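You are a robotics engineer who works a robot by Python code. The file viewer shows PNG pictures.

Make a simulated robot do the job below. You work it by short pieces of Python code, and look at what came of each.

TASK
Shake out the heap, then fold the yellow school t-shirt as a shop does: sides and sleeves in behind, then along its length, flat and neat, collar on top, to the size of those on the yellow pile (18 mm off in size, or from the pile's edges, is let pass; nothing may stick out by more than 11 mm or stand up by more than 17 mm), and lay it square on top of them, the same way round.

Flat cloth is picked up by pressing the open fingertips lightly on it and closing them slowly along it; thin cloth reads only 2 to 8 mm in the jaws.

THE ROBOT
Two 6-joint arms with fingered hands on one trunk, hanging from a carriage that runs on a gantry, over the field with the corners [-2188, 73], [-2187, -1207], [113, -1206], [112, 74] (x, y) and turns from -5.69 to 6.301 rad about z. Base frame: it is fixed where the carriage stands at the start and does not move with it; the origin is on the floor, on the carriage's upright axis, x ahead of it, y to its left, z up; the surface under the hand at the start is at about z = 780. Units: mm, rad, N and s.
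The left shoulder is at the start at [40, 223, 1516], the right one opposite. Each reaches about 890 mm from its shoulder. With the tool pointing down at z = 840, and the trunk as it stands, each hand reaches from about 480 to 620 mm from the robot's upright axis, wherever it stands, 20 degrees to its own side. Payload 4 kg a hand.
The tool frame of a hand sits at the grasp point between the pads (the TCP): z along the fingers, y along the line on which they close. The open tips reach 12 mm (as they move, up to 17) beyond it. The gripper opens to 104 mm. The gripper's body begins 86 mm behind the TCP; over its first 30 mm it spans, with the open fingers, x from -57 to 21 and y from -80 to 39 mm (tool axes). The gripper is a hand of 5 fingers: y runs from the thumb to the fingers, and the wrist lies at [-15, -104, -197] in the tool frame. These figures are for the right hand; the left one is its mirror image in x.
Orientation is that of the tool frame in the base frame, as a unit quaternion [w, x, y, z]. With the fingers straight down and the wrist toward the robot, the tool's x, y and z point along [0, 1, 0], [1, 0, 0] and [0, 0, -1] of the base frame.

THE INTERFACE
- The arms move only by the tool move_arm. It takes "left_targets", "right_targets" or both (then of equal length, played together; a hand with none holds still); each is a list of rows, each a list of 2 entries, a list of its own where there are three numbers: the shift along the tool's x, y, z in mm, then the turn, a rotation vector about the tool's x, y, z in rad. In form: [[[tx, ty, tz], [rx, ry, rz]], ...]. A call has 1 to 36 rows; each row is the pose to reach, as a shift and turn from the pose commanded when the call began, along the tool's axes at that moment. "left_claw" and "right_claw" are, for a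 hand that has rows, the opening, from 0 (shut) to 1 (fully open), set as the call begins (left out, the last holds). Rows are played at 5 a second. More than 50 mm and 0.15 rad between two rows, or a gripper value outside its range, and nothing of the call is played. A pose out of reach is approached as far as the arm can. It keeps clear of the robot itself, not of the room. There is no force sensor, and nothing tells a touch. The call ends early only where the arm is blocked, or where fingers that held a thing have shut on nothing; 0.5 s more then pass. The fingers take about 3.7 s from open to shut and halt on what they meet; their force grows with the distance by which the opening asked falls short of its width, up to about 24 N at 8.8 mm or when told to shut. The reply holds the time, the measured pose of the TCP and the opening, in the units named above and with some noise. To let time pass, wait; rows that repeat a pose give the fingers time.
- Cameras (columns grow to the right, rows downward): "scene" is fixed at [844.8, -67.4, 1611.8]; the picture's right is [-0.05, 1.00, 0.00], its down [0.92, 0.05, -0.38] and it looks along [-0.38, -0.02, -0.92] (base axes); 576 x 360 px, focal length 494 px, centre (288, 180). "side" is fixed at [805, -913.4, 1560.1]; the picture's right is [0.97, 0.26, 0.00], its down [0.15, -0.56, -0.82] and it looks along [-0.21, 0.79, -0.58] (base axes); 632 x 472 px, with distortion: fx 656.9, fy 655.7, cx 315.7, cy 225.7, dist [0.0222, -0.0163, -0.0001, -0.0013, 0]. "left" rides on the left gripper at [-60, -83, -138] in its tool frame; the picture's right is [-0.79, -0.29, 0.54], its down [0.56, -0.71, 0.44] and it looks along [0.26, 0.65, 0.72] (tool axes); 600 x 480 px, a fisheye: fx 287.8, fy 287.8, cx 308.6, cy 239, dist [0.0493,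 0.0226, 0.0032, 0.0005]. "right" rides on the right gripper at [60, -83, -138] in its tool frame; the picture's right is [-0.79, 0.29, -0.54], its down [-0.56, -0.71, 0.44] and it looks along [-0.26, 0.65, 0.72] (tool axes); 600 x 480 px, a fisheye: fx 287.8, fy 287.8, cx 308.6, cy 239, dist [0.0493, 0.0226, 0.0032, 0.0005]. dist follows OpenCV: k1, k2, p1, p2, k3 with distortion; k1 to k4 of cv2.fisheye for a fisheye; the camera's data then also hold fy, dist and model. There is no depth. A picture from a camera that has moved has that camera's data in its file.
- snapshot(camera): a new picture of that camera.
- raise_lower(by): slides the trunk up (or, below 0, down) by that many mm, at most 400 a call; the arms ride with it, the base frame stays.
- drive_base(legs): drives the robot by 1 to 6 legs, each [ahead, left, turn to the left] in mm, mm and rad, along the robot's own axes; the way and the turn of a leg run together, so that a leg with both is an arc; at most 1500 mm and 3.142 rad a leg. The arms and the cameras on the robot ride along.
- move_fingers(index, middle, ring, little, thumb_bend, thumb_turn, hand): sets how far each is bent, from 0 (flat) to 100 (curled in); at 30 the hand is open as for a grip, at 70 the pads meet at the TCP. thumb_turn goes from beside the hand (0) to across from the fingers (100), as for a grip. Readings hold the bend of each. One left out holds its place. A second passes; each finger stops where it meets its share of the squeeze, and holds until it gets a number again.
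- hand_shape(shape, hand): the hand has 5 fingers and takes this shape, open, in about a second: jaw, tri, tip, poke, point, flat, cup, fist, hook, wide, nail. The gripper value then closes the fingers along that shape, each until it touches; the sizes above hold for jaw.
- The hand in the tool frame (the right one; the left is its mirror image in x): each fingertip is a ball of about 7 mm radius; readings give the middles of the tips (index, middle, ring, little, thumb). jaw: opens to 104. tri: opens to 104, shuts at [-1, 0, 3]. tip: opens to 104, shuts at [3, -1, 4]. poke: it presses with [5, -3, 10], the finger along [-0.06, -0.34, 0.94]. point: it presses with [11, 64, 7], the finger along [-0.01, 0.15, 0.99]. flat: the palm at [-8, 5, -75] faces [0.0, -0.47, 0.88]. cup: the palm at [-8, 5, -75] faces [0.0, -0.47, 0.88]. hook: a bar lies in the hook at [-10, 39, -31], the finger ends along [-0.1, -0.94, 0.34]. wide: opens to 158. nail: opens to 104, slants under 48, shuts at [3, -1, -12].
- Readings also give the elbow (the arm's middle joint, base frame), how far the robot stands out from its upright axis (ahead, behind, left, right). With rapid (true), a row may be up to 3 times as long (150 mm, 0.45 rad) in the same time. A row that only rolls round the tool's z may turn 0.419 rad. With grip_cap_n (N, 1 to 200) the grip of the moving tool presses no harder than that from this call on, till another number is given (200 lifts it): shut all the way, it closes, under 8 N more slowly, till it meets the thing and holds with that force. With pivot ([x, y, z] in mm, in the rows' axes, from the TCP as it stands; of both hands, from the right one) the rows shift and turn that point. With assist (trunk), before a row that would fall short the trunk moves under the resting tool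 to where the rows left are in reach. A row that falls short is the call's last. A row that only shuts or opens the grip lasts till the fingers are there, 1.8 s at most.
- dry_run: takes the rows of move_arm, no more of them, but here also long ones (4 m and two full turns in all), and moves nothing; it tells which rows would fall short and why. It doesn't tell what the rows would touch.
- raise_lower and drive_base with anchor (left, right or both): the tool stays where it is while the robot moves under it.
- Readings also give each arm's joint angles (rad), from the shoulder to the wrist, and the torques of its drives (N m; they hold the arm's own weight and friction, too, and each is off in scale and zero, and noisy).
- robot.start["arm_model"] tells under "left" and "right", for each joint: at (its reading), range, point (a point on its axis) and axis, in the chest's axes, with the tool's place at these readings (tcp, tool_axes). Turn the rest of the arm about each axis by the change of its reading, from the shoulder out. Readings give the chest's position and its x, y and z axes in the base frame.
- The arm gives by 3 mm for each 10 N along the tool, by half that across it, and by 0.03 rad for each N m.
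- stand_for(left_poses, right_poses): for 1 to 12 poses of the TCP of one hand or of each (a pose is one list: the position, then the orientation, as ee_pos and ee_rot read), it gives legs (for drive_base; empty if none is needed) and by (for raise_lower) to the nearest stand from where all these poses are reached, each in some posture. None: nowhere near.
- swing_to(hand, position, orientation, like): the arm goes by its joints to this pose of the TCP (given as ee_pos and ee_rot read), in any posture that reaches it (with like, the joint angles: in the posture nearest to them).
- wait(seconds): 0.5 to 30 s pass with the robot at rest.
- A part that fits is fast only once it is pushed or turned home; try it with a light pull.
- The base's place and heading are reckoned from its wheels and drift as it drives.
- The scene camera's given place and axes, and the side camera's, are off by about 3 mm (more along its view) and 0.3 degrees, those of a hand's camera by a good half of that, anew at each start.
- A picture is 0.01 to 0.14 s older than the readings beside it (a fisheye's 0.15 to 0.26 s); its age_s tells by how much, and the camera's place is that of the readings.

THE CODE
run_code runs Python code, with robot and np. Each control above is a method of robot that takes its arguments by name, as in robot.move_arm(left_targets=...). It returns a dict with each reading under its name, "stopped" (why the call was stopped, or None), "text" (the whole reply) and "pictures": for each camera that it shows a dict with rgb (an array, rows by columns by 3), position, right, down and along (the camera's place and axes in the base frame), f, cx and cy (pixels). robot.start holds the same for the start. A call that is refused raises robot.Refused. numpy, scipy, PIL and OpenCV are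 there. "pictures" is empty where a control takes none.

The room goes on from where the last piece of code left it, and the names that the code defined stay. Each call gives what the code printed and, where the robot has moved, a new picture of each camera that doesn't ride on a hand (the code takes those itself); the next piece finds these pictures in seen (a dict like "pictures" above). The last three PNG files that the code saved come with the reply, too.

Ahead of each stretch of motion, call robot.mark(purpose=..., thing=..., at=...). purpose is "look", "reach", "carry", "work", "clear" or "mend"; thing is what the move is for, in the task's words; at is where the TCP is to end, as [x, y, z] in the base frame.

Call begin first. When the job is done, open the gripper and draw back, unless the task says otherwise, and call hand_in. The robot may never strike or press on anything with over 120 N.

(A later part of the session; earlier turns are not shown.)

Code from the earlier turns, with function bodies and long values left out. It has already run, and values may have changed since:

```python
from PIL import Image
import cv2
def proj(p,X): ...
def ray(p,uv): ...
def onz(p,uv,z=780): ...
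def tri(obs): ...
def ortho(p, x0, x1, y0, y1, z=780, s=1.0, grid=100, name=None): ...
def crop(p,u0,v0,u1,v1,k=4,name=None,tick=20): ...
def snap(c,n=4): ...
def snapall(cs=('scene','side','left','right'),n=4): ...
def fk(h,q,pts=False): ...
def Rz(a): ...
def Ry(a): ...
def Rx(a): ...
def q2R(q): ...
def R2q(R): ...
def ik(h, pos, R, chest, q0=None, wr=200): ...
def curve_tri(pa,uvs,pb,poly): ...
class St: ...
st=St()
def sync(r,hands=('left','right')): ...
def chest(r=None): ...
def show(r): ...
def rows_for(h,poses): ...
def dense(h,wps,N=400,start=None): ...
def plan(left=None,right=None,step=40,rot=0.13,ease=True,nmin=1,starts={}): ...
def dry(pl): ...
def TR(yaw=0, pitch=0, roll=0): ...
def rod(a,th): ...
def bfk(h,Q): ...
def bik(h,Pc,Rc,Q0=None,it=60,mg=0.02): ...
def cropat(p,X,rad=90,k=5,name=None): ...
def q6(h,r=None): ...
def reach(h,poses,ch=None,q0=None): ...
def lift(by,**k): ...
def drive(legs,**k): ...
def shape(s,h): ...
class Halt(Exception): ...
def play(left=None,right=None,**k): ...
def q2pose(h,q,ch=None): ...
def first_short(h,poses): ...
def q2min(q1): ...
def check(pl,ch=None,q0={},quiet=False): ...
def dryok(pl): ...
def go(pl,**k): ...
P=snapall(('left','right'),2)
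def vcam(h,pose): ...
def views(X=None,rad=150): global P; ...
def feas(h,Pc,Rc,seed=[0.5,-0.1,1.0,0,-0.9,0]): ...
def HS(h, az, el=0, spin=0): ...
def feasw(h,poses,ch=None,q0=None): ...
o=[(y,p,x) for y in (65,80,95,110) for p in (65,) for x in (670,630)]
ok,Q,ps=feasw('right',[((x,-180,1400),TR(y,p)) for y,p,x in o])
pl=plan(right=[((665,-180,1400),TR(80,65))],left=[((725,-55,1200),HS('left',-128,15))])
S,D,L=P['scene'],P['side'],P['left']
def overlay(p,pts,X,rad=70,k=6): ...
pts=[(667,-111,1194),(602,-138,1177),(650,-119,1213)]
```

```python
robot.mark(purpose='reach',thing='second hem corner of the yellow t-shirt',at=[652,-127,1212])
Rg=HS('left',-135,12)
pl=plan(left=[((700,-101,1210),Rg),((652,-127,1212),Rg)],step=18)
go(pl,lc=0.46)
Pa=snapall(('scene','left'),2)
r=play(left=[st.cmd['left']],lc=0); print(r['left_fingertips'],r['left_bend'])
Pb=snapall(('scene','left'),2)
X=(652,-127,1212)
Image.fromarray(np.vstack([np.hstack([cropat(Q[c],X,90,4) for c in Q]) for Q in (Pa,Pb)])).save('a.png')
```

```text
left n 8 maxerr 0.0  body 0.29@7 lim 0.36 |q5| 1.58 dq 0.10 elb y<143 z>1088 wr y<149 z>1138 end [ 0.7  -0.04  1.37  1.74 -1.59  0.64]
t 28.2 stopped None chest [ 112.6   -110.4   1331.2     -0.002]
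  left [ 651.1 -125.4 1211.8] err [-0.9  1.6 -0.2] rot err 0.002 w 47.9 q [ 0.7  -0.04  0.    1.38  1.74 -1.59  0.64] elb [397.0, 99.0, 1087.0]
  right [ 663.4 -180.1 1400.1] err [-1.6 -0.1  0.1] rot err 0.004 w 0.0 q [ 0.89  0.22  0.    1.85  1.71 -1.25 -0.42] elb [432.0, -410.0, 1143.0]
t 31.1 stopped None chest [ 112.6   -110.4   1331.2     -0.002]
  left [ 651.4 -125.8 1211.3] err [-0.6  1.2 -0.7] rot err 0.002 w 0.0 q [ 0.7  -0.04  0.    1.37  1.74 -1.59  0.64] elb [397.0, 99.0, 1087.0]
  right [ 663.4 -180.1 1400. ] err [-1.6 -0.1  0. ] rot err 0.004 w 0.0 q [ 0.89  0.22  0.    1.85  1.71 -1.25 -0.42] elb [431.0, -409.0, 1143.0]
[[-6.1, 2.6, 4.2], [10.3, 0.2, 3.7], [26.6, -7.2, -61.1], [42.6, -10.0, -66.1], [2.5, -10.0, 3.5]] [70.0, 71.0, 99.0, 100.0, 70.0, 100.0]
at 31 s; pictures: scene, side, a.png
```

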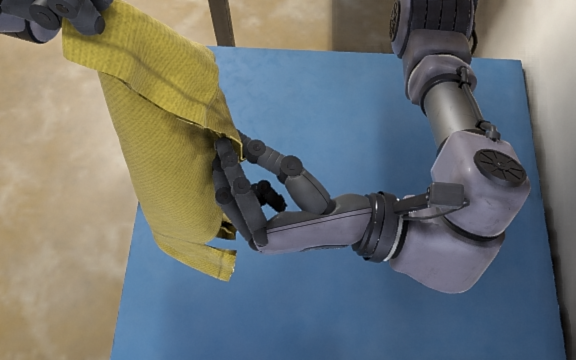

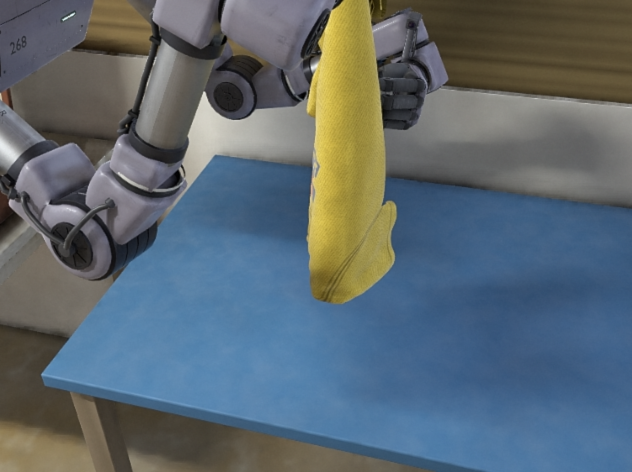

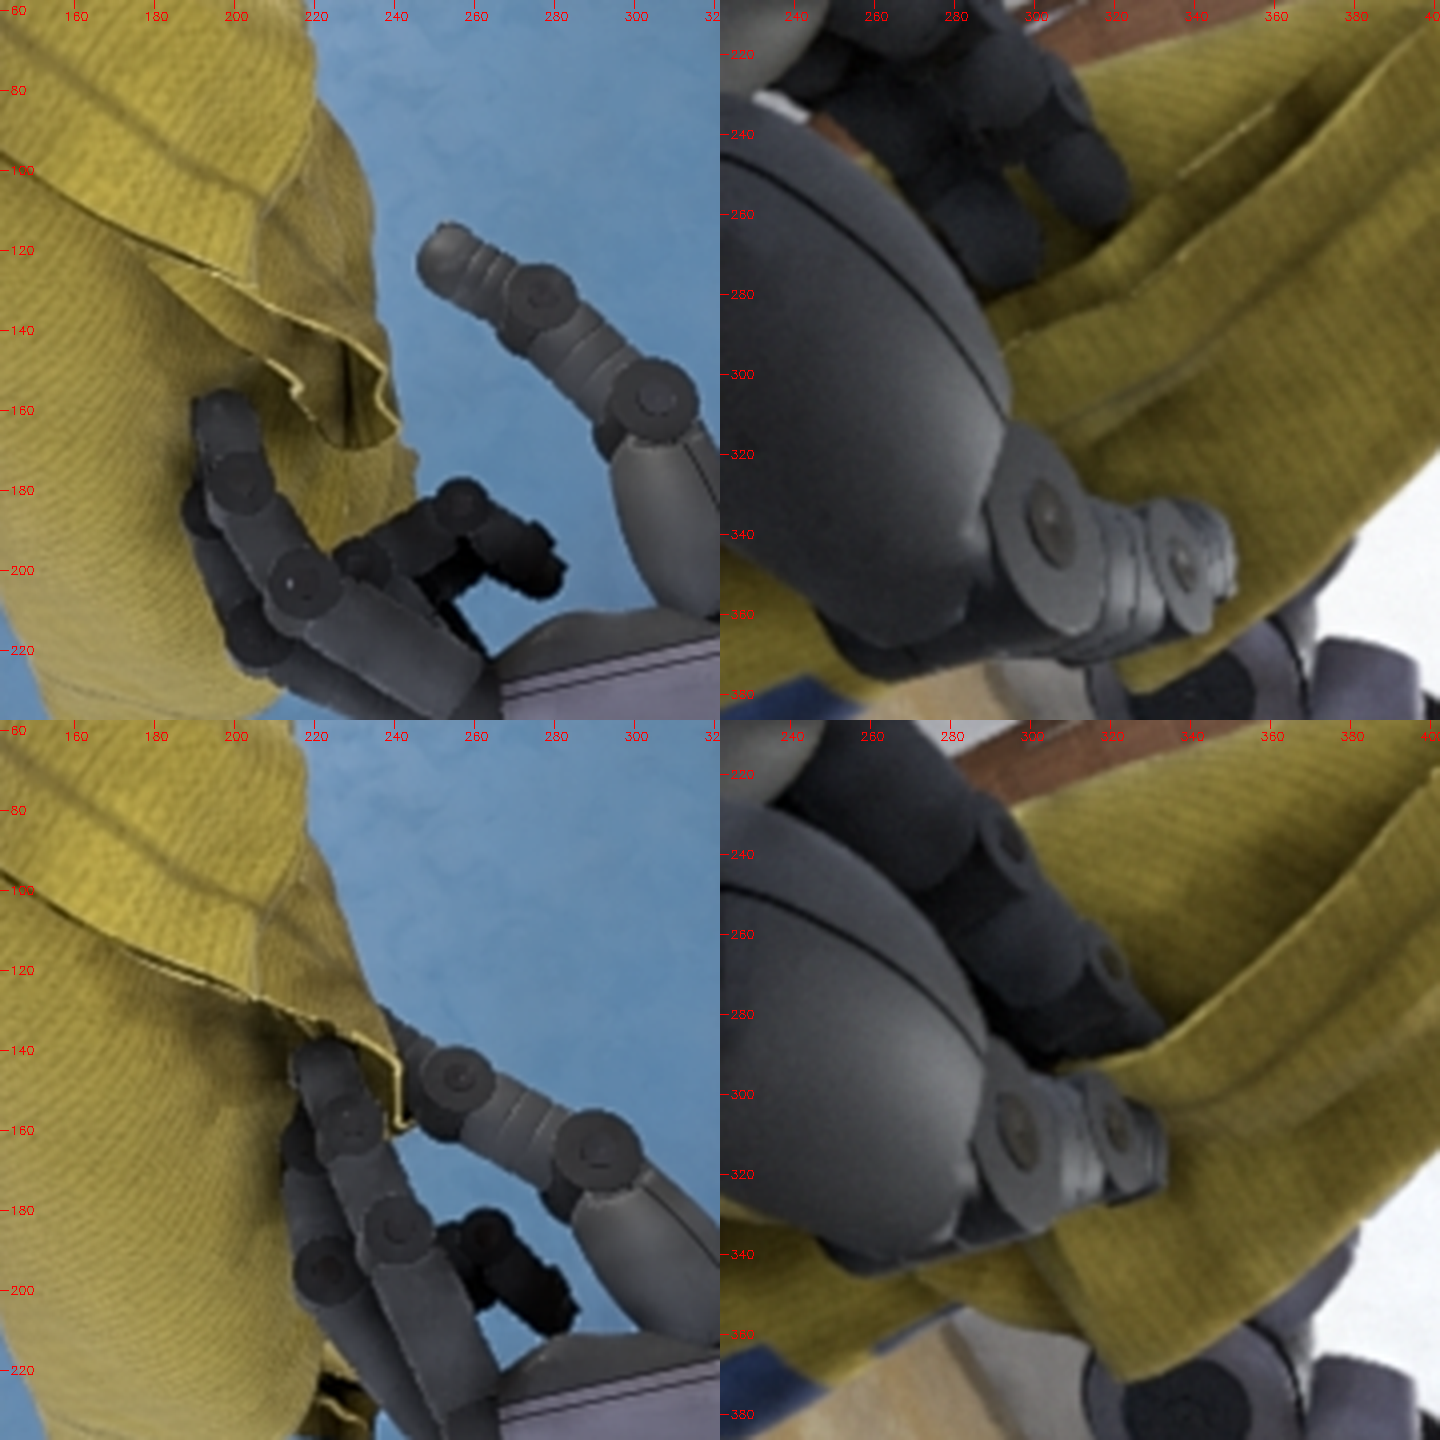

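```python
pl=plan(left=[((650,-65,1300),HS('left',-115,-10)),((640,-50,1410),HS('left',-92,-30))],right=[((660,-215,1360),TR(78,62)),((645,-195,1290),TR(75,60))],step=35)
print([round(np.linalg.norm(a[0]-b[0])) for a,b in zip(pl['left'],pl['right'])])
robot.mark(purpose='work',thing='hand the yellow t-shirt over to the left hand',at=[640,-50,1410])
go(pl)
Pa=snapall(('scene','side'),2)
robot.mark(purpose='reach',thing='other hem corner of the yellow t-shirt',at=[620,-260,1150])
play(right=[st.cmd['right']],rc=0.6)
pl=plan(right=[((630,-250,1260),TR(75,60)),((620,-240,1150),HS('right',80,-10))],step=35)
go(pl)
robot.wait(seconds=1.0)
P7=views()
Image.fromarray(Pa['scene']['rgb']).save('b.png')
```

```text
[190, 180, 174, 168, 161, 157, 157, 165, 179, 188]
left n 10 maxerr 10.5 [9] body 0.31@0 lim 0.02 |q5| 1.53 dq 0.15 elb y<149 z>1084 wr y<159 z>1174 end [ 1.05 -0.09  2.1   0.8  -1.99  1.21]
right n 10 maxerr 0.0  body 0.59@9 lim 0.50 |q5| 1.21 dq 0.05 elb y<-417 z>1079 wr y<-409 z>1298 end [ 0.61  0.29  2.01  1.67 -1.21 -0.51]
t 34.2 stopped None chest [ 112.7   -110.4   1331.2     -0.002]
  left [ 640.2  -47.9 1409.1] err [ 0.2  2.1 -0.9] rot err 0.008 w 0.0 q [ 1.05 -0.08  0.    2.1   0.82 -2.01  1.22] elb [465.0, 85.0, 1186.0]
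  right [ 643.5 -195.3 1290.4] err [-1.5 -0.3  0.4] rot err 0.006 w 0.0 q [ 0.61  0.3   0.    2.01  1.68 -1.21 -0.51] elb [366.0, -435.0, 1079.0]
t 35.4 stopped None chest [ 112.6   -110.4   1331.2     -0.002]
  left [ 640.2  -47.7 1409.2] err [ 0.2  2.3 -0.8] rot err 0.008 w 0.0 q [ 1.05 -0.08  0.    2.1   0.82 -2.01  1.22] elb [465.0, 85.0, 1186.0]
  right [ 643.5 -195.5 1290.3] err [-1.5 -0.5  0.3] rot err 0.006 w 62.3 q [ 0.61  0.3   0.    2.01  1.68 -1.21 -0.51] elb [366.0, -435.0, 1080.0]
right n 16 maxerr 0.0  body 0.42@15 lim 0.23 |q5| 0.84 dq 0.15 elb y<-412 z>1000 wr y<-416 z>1169 end [ 0.08  0.23  2.29  0.95 -1.03  1.03]
t 39.3 stopped None chest [ 112.6   -110.4   1331.2     -0.002]
  left [ 640.1  -47.7 1409.1] err [ 0.1  2.3 -0.9] rot err 0.008 w 0.0 q [ 1.05 -0.08  0.    2.1   0.82 -2.01  1.22] elb [465.0, 85.0, 1186.0]
  right [ 618.8 -240.1 1149.7] err [-1.2 -0.1 -0.3] rot err 0.004 w 62.3 q [ 0.08  0.24  0.    2.29  0.96 -1.03  1.02] elb [208.0, -414.0, 1000.0]
at 40 s; pictures: scene, side, a.png, b.png
```

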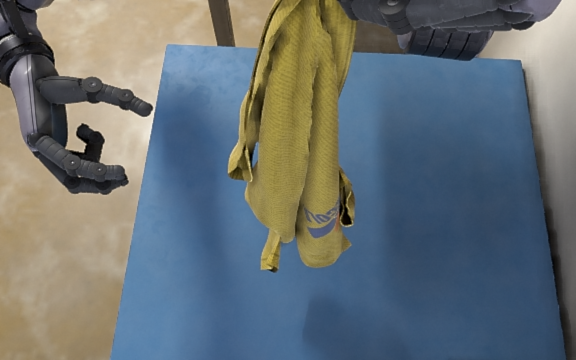

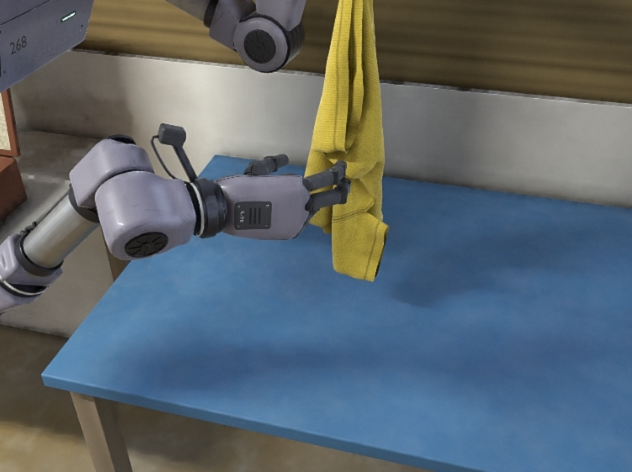

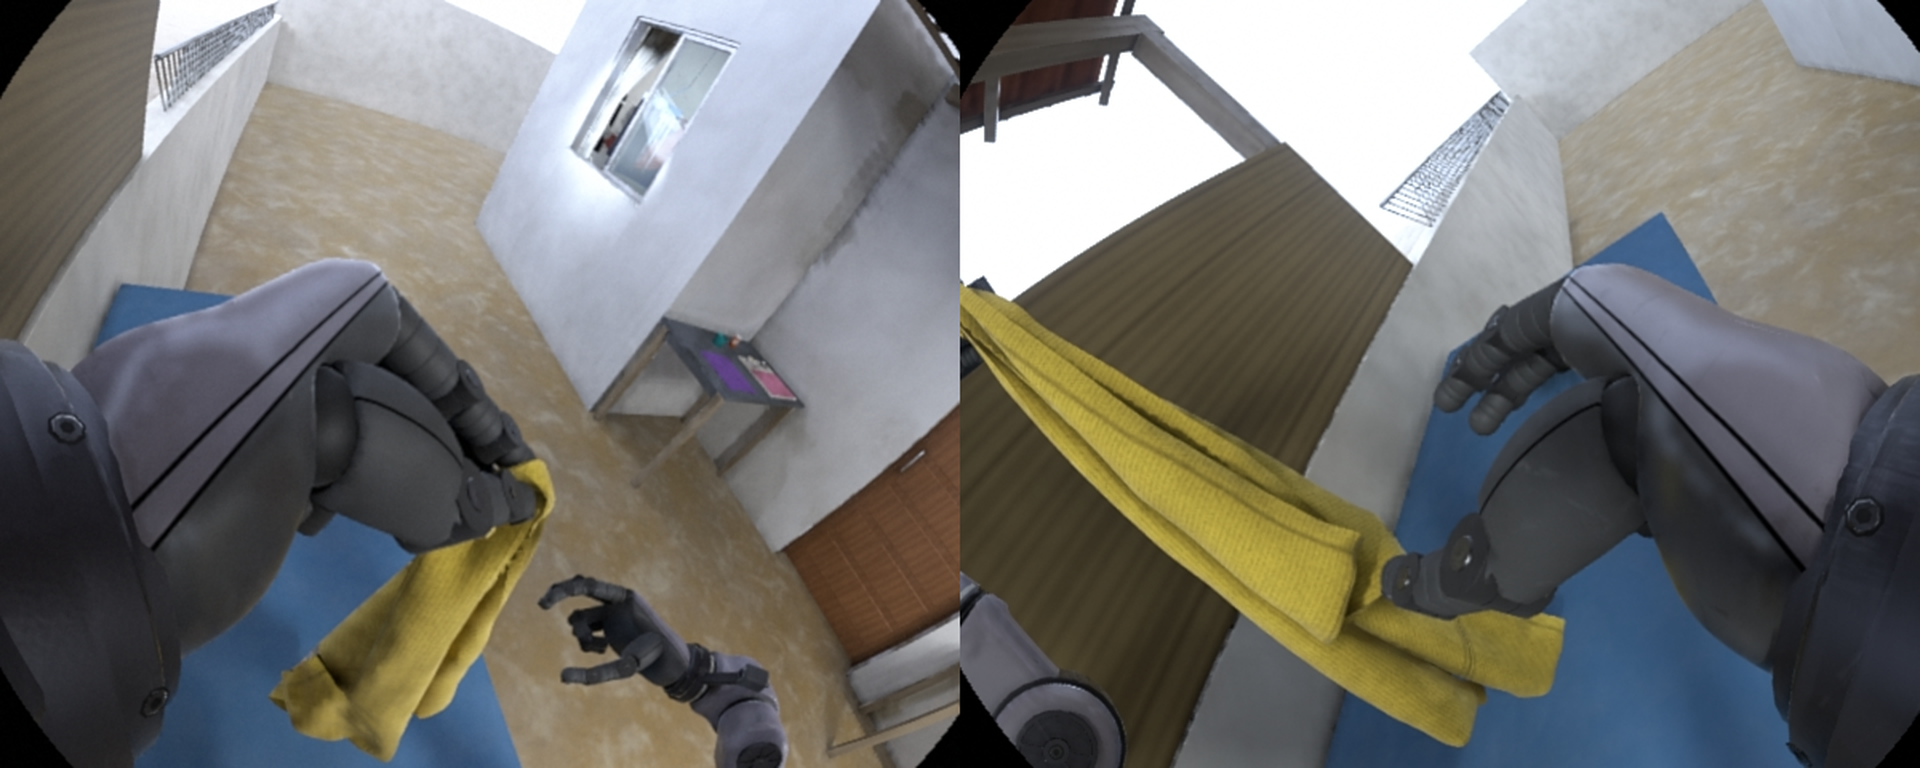

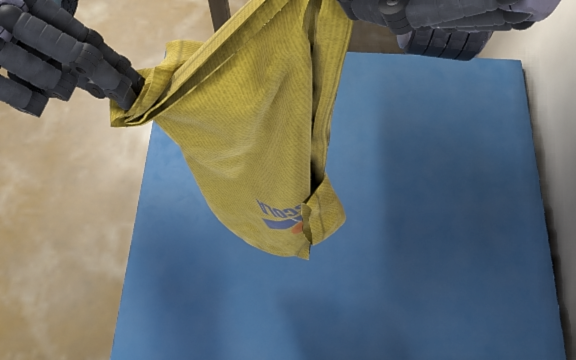

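```python
show(st.r)
P=P7=snapall()
a=crop(P['scene'],190,60,330,220,6); b=crop(P['right'],150,260,310,420,6)
Image.fromarray(np.hstack([a,b])).save('a.png')
a=crop(P['side'],280,80,420,240,6); b=crop(P['left'],200,320,360,480,6)
Image.fromarray(np.hstack([a,b])).save('b.png')
```

```text
t 39.3 stopped None chest [ 112.6   -110.4   1331.2     -0.002]
  left [ 640.1  -47.7 1409.1] err [ 0.1  2.3 -0.9] rot err 0.008 w 0.0 q [ 1.05 -0.08  0.    2.1   0.82 -2.01  1.22] elb [465.0, 85.0, 1186.0]
  right [ 618.8 -240.1 1149.7] err [-1.2 -0.1 -0.3] rot err 0.004 w 62.3 q [ 0.08  0.24  0.    2.29  0.96 -1.03  1.02] elb [208.0, -414.0, 1000.0]
at 40 s; pictures: a.png, b.png
```

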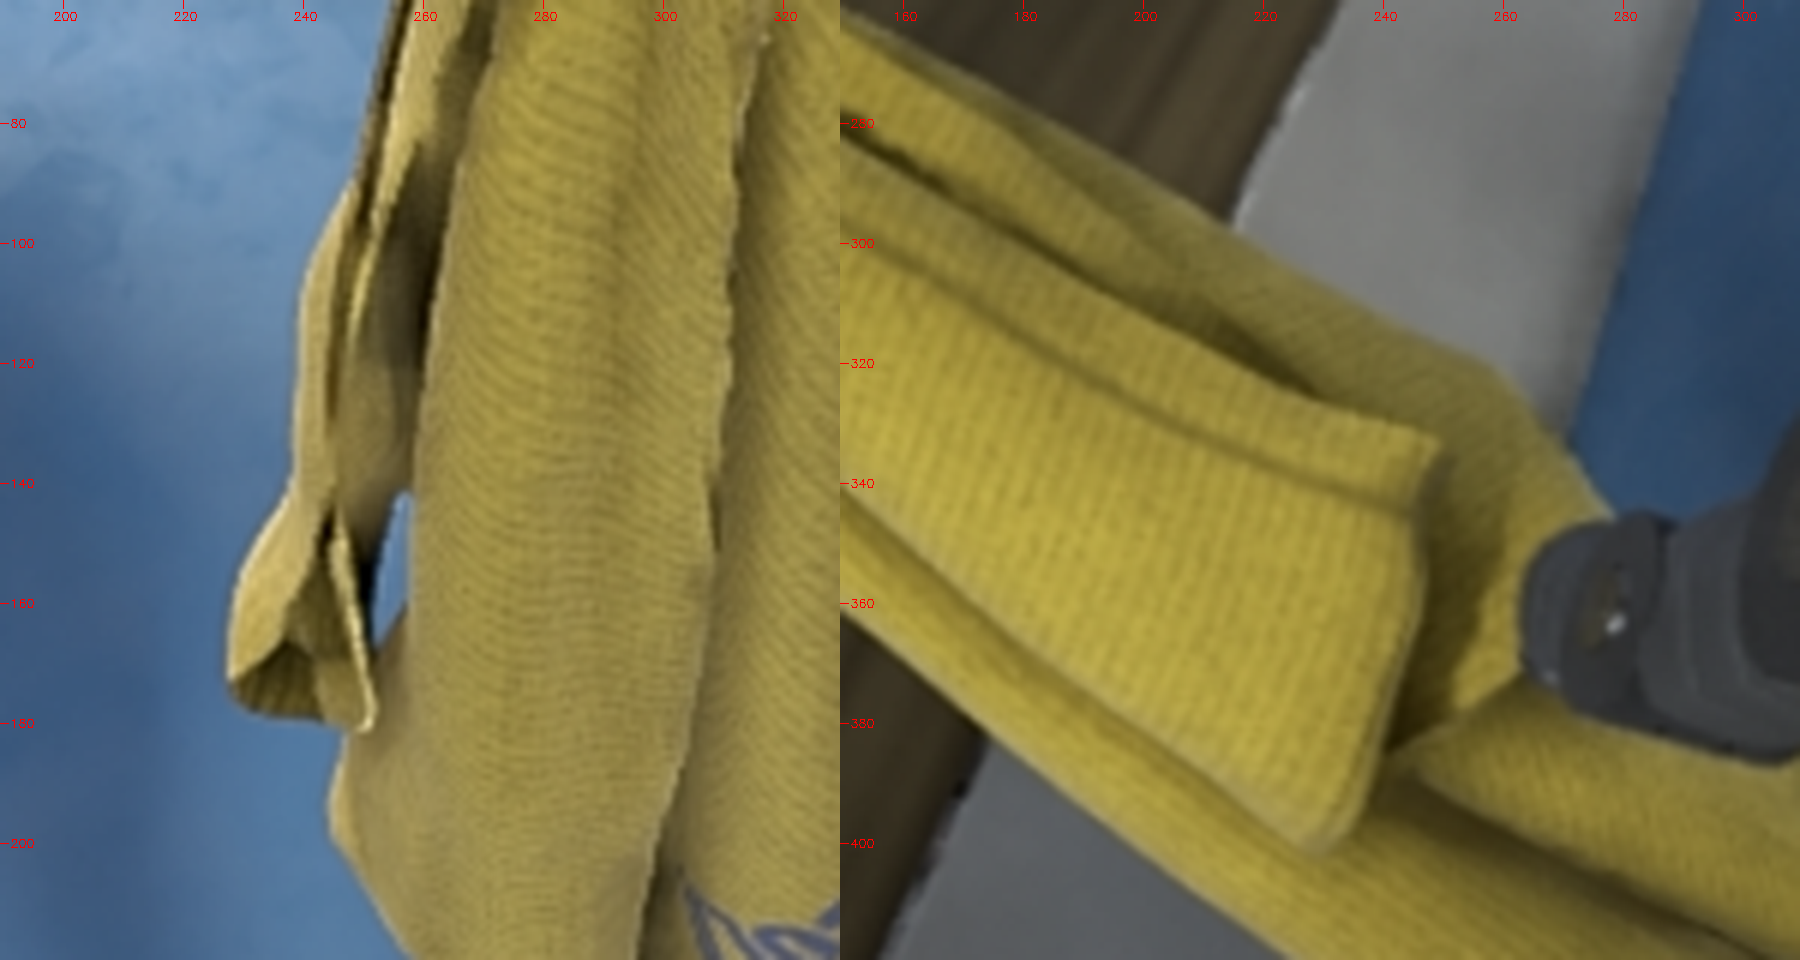

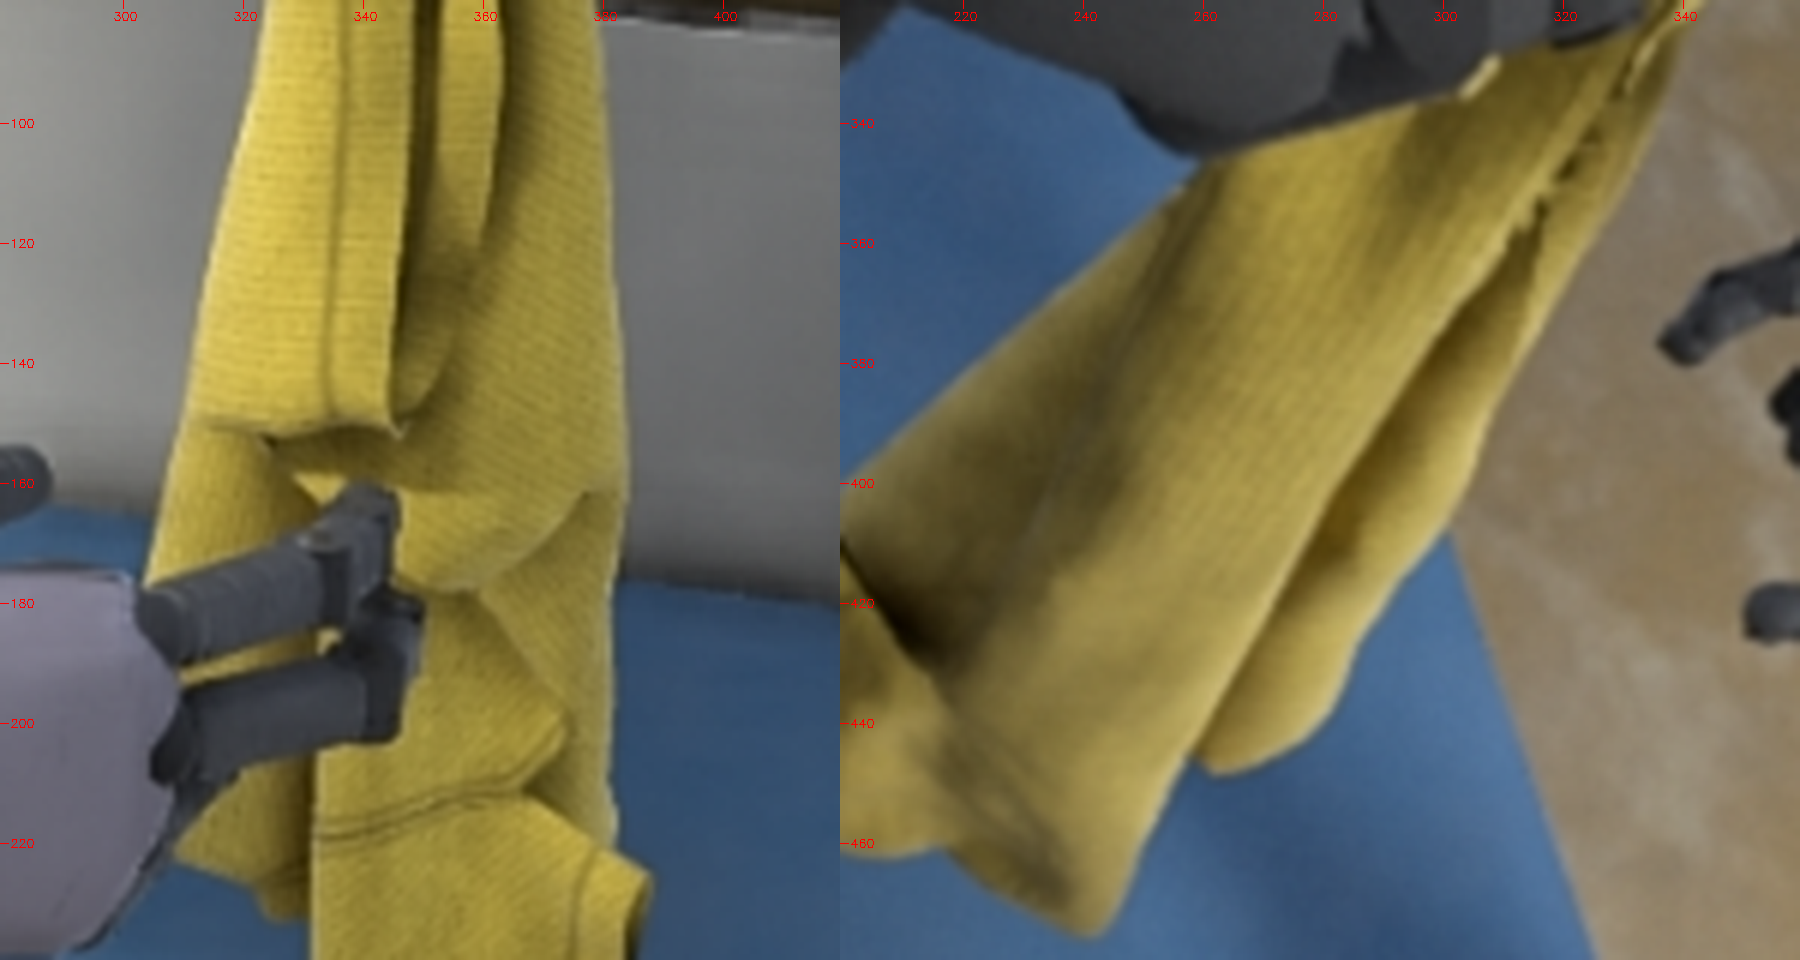

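```python
S,D,L,R_=P['scene'],P['side'],P['left'],P['right']
c1=tri([(S,(228.5,176)),(D,(346,152)),(R_,(249,333))]); print('back corner',c1)
print('front layer',tri([(S,(250,181)),(D,(352,143))]))
print('seam bend',tri([(D,(312,150)),(R_,(230,401))]))
print('hem above',tri([(S,(244,146)),(D,(346,110))]), tri([(S,(244,146)),(R_,(215,320))]))
print('body',tri([(S,(245,196)),(D,(377,162))]))
G=np.array(st.r['left_ee_pos'])
for dpsi in (-30,-40):
    G2=np.array([640,-50,1410.]); f=lambda X:G2+Rz(np.radians(dpsi))@(np.array(X)-G)
    print(dpsi,f(c1[0]))
    ok,Q,ps=feasw('left',[(G2,HS('left',-92+dpsi,-30))]);print(ok,Q)
    o=[(az,el) for az in (115,125,135,145) for el in (0,15)]
    ok,Q,ps=feasw('right',[(f(c1[0]),HS('right',*a)) for a in o])
    for a,k,q in zip(o,ok,Q): print(a,k,q.round(2))
```

```text
back corner (array([ 641.3, -139.6, 1123.1]), [1.9, 2.5, 2.8])
front layer (array([ 647.5, -117.6, 1127.3]), [0.4, 0.4])
seam bend (array([ 585.3, -102. , 1098.9]), [0.5, 0.5])
hem above (array([ 635.5, -120.9, 1178.9]), [2.8, 2.8]) (array([ 628.6, -127.6, 1156.7]), [7.6, 7.6])
body (array([ 672.6, -123.5, 1110.7]), [12.8, 12.8])
-30 [ 595.089 -130.188 1124.   ]
[ True] [[ 1.154  0.088  1.728  1.397 -1.913  0.966]]
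(115, 0) True [ 0.28  0.04  1.89  1.49 -1.39  0.62]
(115, 15) True [ 0.24  0.05  1.8   1.71 -1.27  0.58]
(125, 0) True [ 0.39  0.05  1.73  1.6  -1.53  0.56]
(125, 15) True [ 0.35  0.05  1.64  1.8  -1.44  0.56]
(135, 0) True [ 0.5   0.04  1.56  1.67 -1.7   0.5 ]
(135, 15) True [ 0.46  0.04  1.46  1.85 -1.62  0.53]
(145, 0) True [ 0.62  0.01  1.36  1.71 -1.86  0.43]
(145, 15) True [ 0.58  0.01  1.27  1.87 -1.8   0.5 ]
-40 [ 581.847 -121.171 1124.   ]
[ True] [[ 1.215  0.085  1.56   1.515 -1.959  0.839]]
(115, 0) True [ 0.25  0.01  1.94  1.46 -1.4   0.63]
(115, 15) True [ 0.2   0.02  1.85  1.68 -1.27  0.6 ]
(125, 0) True [ 0.35  0.02  1.79  1.58 -1.54  0.58]
(125, 15) True [ 0.31  0.03  1.7   1.77 -1.44  0.58]
(135, 0) True [ 0.46  0.01  1.62  1.65 -1.69  0.52]
(135, 15) True [ 0.42  0.02  1.53  1.83 -1.61  0.56]
(145, 0) True [ 0.58 -0.01  1.44  1.7  -1.85  0.46]
(145, 15) True [ 0.53 -0.01  1.35  1.86 -1.78  0.53]
at 40 s; pictures: none, as the robot has not moved
```

```python
def onx(p,uv,x):
    d=ray(p,uv); return p['position']+d*((x-p['position'][0])/d[...,0])[...,None]
for x in (640,660,680): print(x,onx(S,np.array([(260,120.),(258,145),(256,160),(249,178),(245,196)]),x).round(0).tolist())
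Rg=HS('right',143,10)
pl=plan(right=[((680,-215,1146),HS('right',112,0)),((680,-152,1143),Rg)],step=30)
pl2=plan(right=[((626,-123,1143),Rg)],starts={'right':pl['right'][-1]},step=15)
check(pl); check(pl2,q0=st.qend)
go(pl,rc=0.34)
P=P8=snapall(('scene','side','right'),3)
X=(640,-125,1140)
Image.fromarray(np.hstack([cropat(P[c],X,70,5) for c in P])).save('a.png')
print(st.r['right_fingertips'])
```

```text
640 [[640.0, -101.0, 1246.0], [640.0, -106.0, 1198.0], [640.0, -110.0, 1164.0], [640.0, -120.0, 1116.0], [640.0, -129.0, 1060.0]]
660 [[660.0, -98.0, 1281.0], [660.0, -102.0, 1238.0], [660.0, -105.0, 1208.0], [660.0, -115.0, 1165.0], [660.0, -123.0, 1114.0]]
680 [[680.0, -95.0, 1317.0], [680.0, -98.0, 1279.0], [680.0, -101.0, 1252.0], [680.0, -110.0, 1213.0], [680.0, -117.0, 1168.0]]
right n 10 maxerr 0.0  body 0.44@9 lim 0.14 |q5| 1.02 dq 0.25 elb y<-349 z>1006 wr y<-351 z>1094 end [ 0.99  0.04  0.63  1.76 -1.87  0.21]
right n 6 maxerr 0.0  body 0.33@5 lim 0.15 |q5| 1.78 dq 0.14 elb y<-335 z>1085 wr y<-322 z>1094 end [ 0.69  0.    1.2   1.79 -1.78  0.46]
right n 10 maxerr 0.0  body 0.44@9 lim 0.14 |q5| 1.02 dq 0.25 elb y<-349 z>1006 wr y<-351 z>1094 end [ 0.99  0.04  0.63  1.76 -1.87  0.21]
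t 43.0 stopped None chest [ 112.8   -110.4   1331.2     -0.002]
  left [ 640.3  -47.8 1409.3] err [ 0.3  2.2 -0.7] rot err 0.008 w 0.0 q [ 1.05 -0.08  0.    2.1   0.82 -2.01  1.22] elb [465.0, 85.0, 1186.0]
  right [ 678.5 -151.9 1143.3] err [-1.5  0.1  0.3] rot err 0.002 w 35.3 q [ 0.98  0.04  0.    0.67  1.76 -1.87  0.22] elb [454.0, -349.0, 1163.0]
[[7.2, 24.6, 4.3], [-10.2, 24.8, 4.0], [-26.1, -7.4, -56.2], [-41.8, -8.8, -62.3], [-0.2, -24.6, 3.2]]
at 43 s; pictures: scene, side
```

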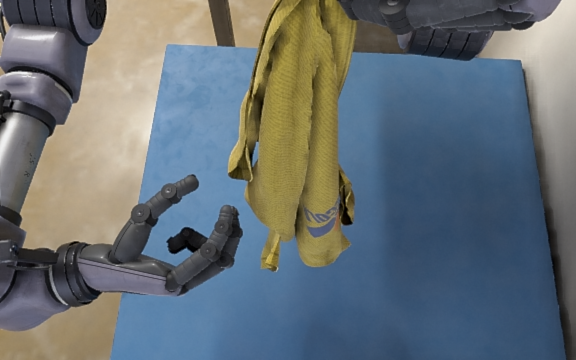

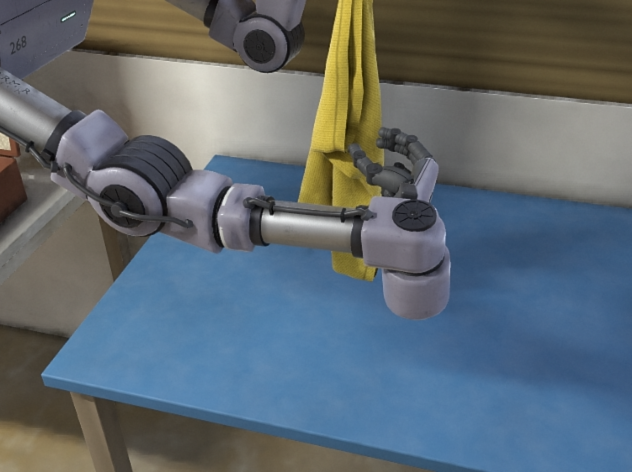

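View /workdir/runs/start0/a.png

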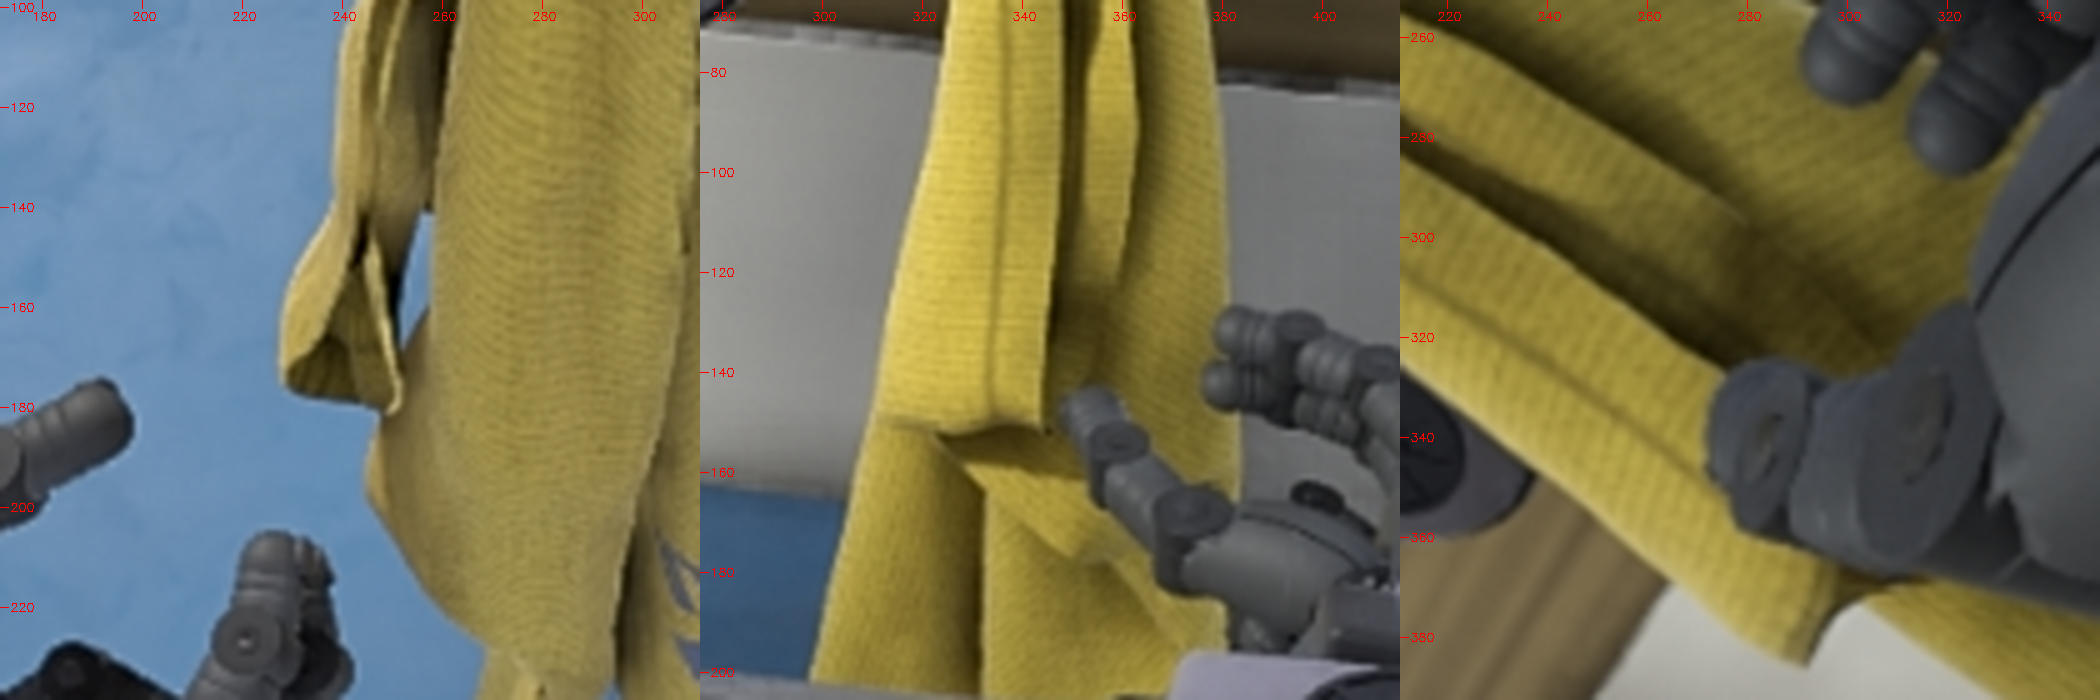

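```python
robot.mark(purpose='reach',thing='other hem corner of the yellow t-shirt',at=[623,-123,1146])
pl=plan(right=[((657,-131,1146),Rg),((623,-123,1146),Rg)],step=13)
go(pl)
P=P9=snapall(('scene','side','right'),3)
X=(630,-125,1140)
Image.fromarray(np.hstack([cropat(P[c],X,65,5) for c in P])).save('a.png')
```

```text
right n 7 maxerr 0.0  body 0.32@6 lim 0.15 |q5| 1.78 dq 0.12 elb y<-335 z>1082 wr y<-322 z>1095 end [ 0.68  0.    1.23  1.8  -1.78  0.48]
t 44.9 stopped None chest [ 112.6   -110.5   1331.2     -0.002]
  left [ 640.1  -47.7 1409.2] err [ 0.1  2.3 -0.8] rot err 0.008 w 0.0 q [ 1.05 -0.08  0.    2.1   0.82 -2.01  1.22] elb [465.0, 85.0, 1186.0]
  right [ 622. -123. 1146.] err [-1. -0.  0.] rot err 0.003 w 35.3 q [ 0.67  0.    0.    1.24  1.8  -1.78  0.48] elb [390.0, -335.0, 1081.0]
at 45 s; pictures: scene, side, a.png
```

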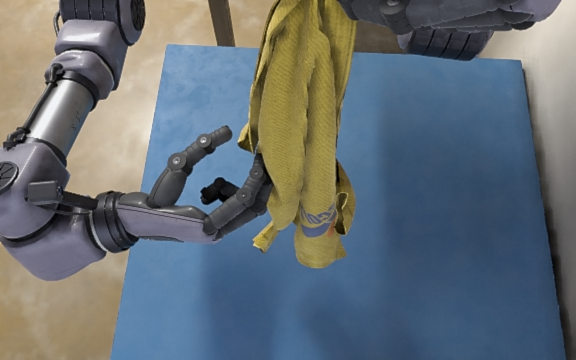

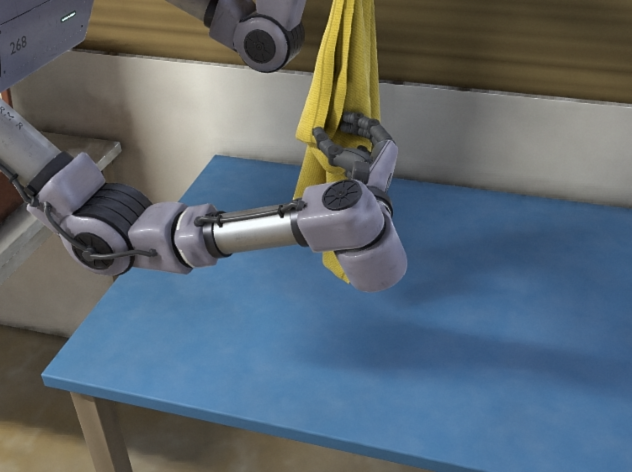

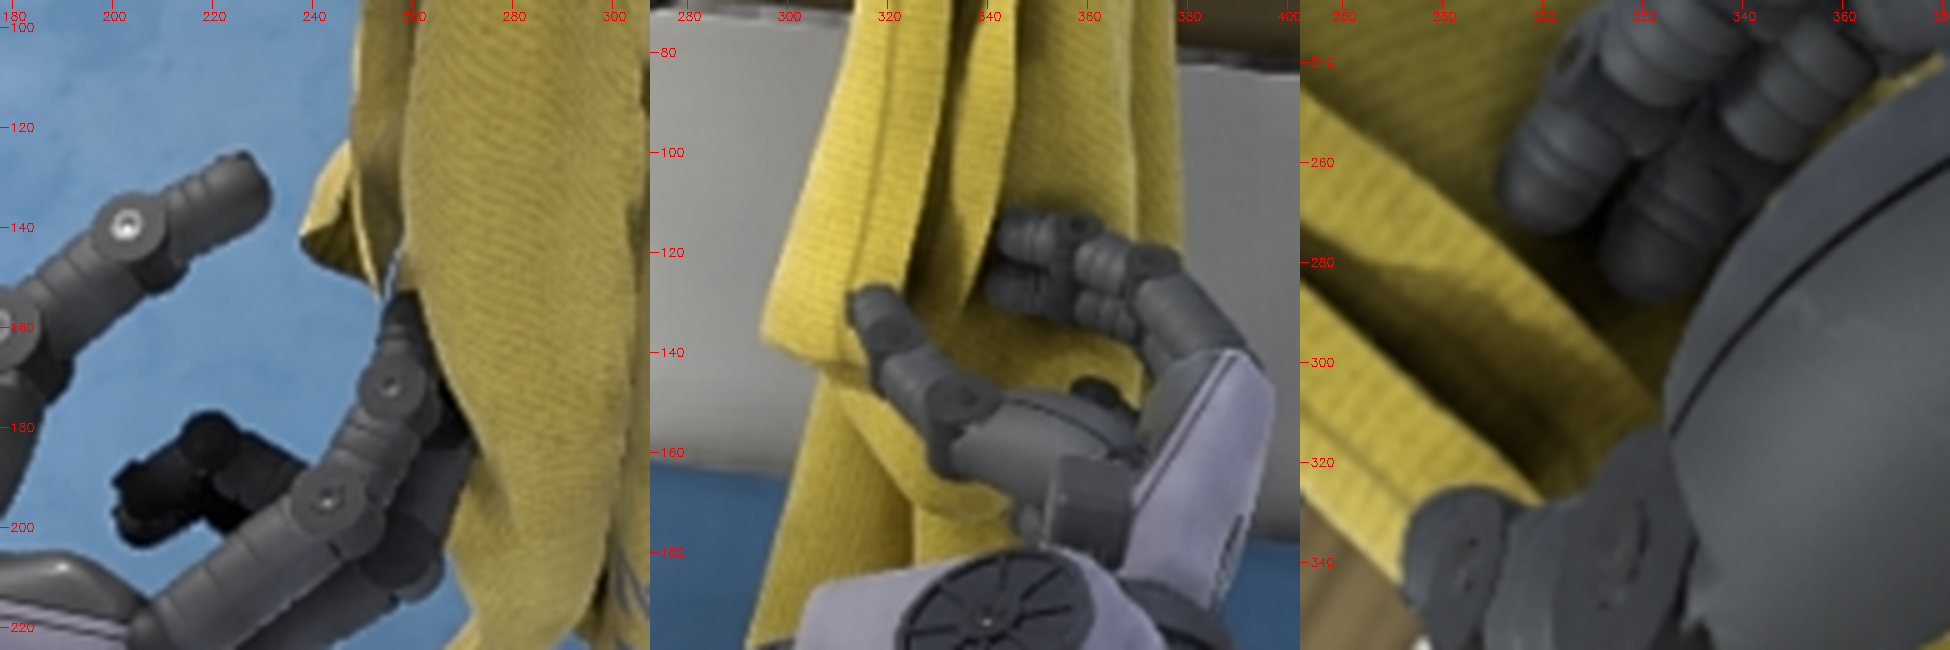

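```python
S,D,R_=P['scene'],P['side'],P['right']
print(tri([(S,(238,143)),(D,(319,146))]),tri([(S,(253,154)),(D,(334,134))]))
Rg=HS('right',128,8)
pl=plan(right=[((604,-124,1150),Rg)],step=7,rot=0.07)
go(pl)
P=P9=snapall(('scene','side','right'),3)
X=(610,-120,1140)
Image.fromarray(np.hstack([cropat(P[c],X,65,5) for c in P])).save('a.png')
```

```text
(array([ 603.7, -134.4, 1125.9]), [0.6, 0.6]) (array([ 620.8, -115.8, 1137. ]), [0.1, 0.1])
right n 5 maxerr 0.0  body 0.28@4 lim 0.26 |q5| 1.52 dq 0.11 elb y<-337 z>1034 wr y<-325 z>1098 end [ 0.44  0.04  1.65  1.71 -1.52  0.61]
t 48.0 stopped None chest [ 112.7   -110.4   1331.2     -0.002]
  left [ 640.2  -47.6 1409.2] err [ 0.2  2.4 -0.8] rot err 0.008 w 0.0 q [ 1.05 -0.08  0.    2.1   0.82 -2.01  1.22] elb [466.0, 85.0, 1186.0]
  right [ 602.9 -124.4 1150.6] err [-1.1 -0.4  0.6] rot err 0.001 w 35.3 q [ 0.44  0.04  0.    1.66  1.71 -1.52  0.61] elb [326.0, -347.0, 1033.0]
at 48 s; pictures: scene, side, a.png
```

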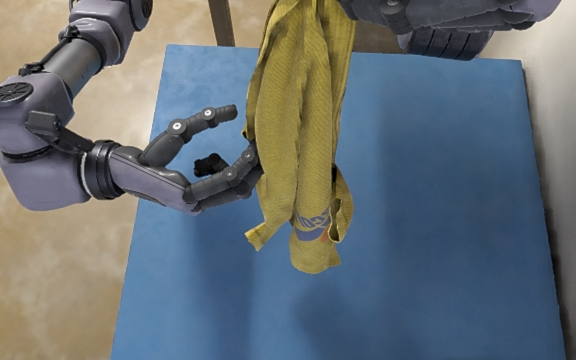

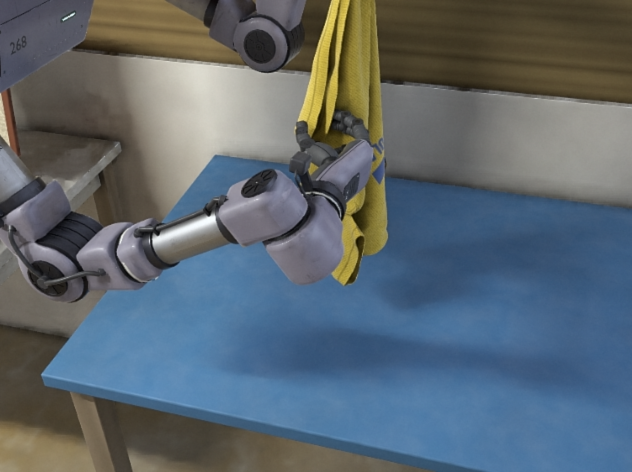

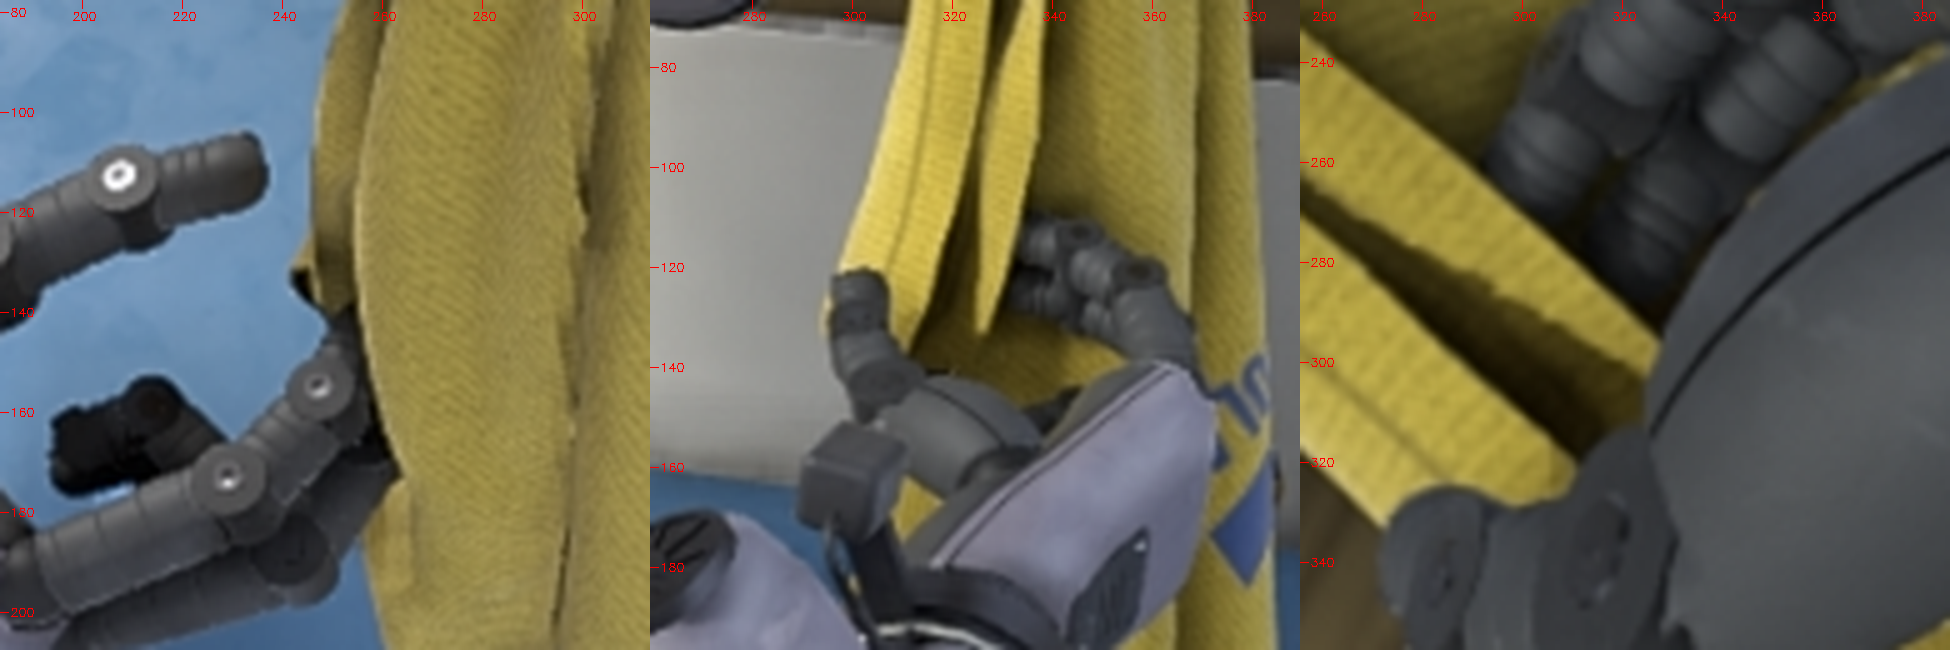

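```python
pl=plan(right=[((600,-139,1150),HS('right',135,8))],step=7,rot=0.07)
go(pl)
P=P9=snapall(('scene','side','right'),3)
X=(610,-125,1140)
Image.fromarray(np.hstack([cropat(P[c],X,65,5) for c in P])).save('a.png')
```

```text
right n 4 maxerr 0.0  body 0.28@0 lim 0.37 |q5| 1.54 dq 0.04 elb y<-348 z>1036 wr y<-342 z>1108 end [ 0.51  0.07  1.54  1.8  -1.64  0.58]
t 49.7 stopped None chest [ 112.6   -110.5   1331.2     -0.002]
  left [ 640.1  -47.8 1409.1] err [ 0.1  2.2 -0.9] rot err 0.008 w 0.0 q [ 1.05 -0.08  0.    2.1   0.82 -2.01  1.22] elb [465.0, 85.0, 1186.0]
  right [ 599.2 -139.6 1149.5] err [-0.8 -0.6 -0.5] rot err 0.004 w 35.3 q [ 0.51  0.07  0.    1.54  1.8  -1.64  0.58] elb [345.0, -357.0, 1046.0]
at 50 s; pictures: scene, side, a.png
```

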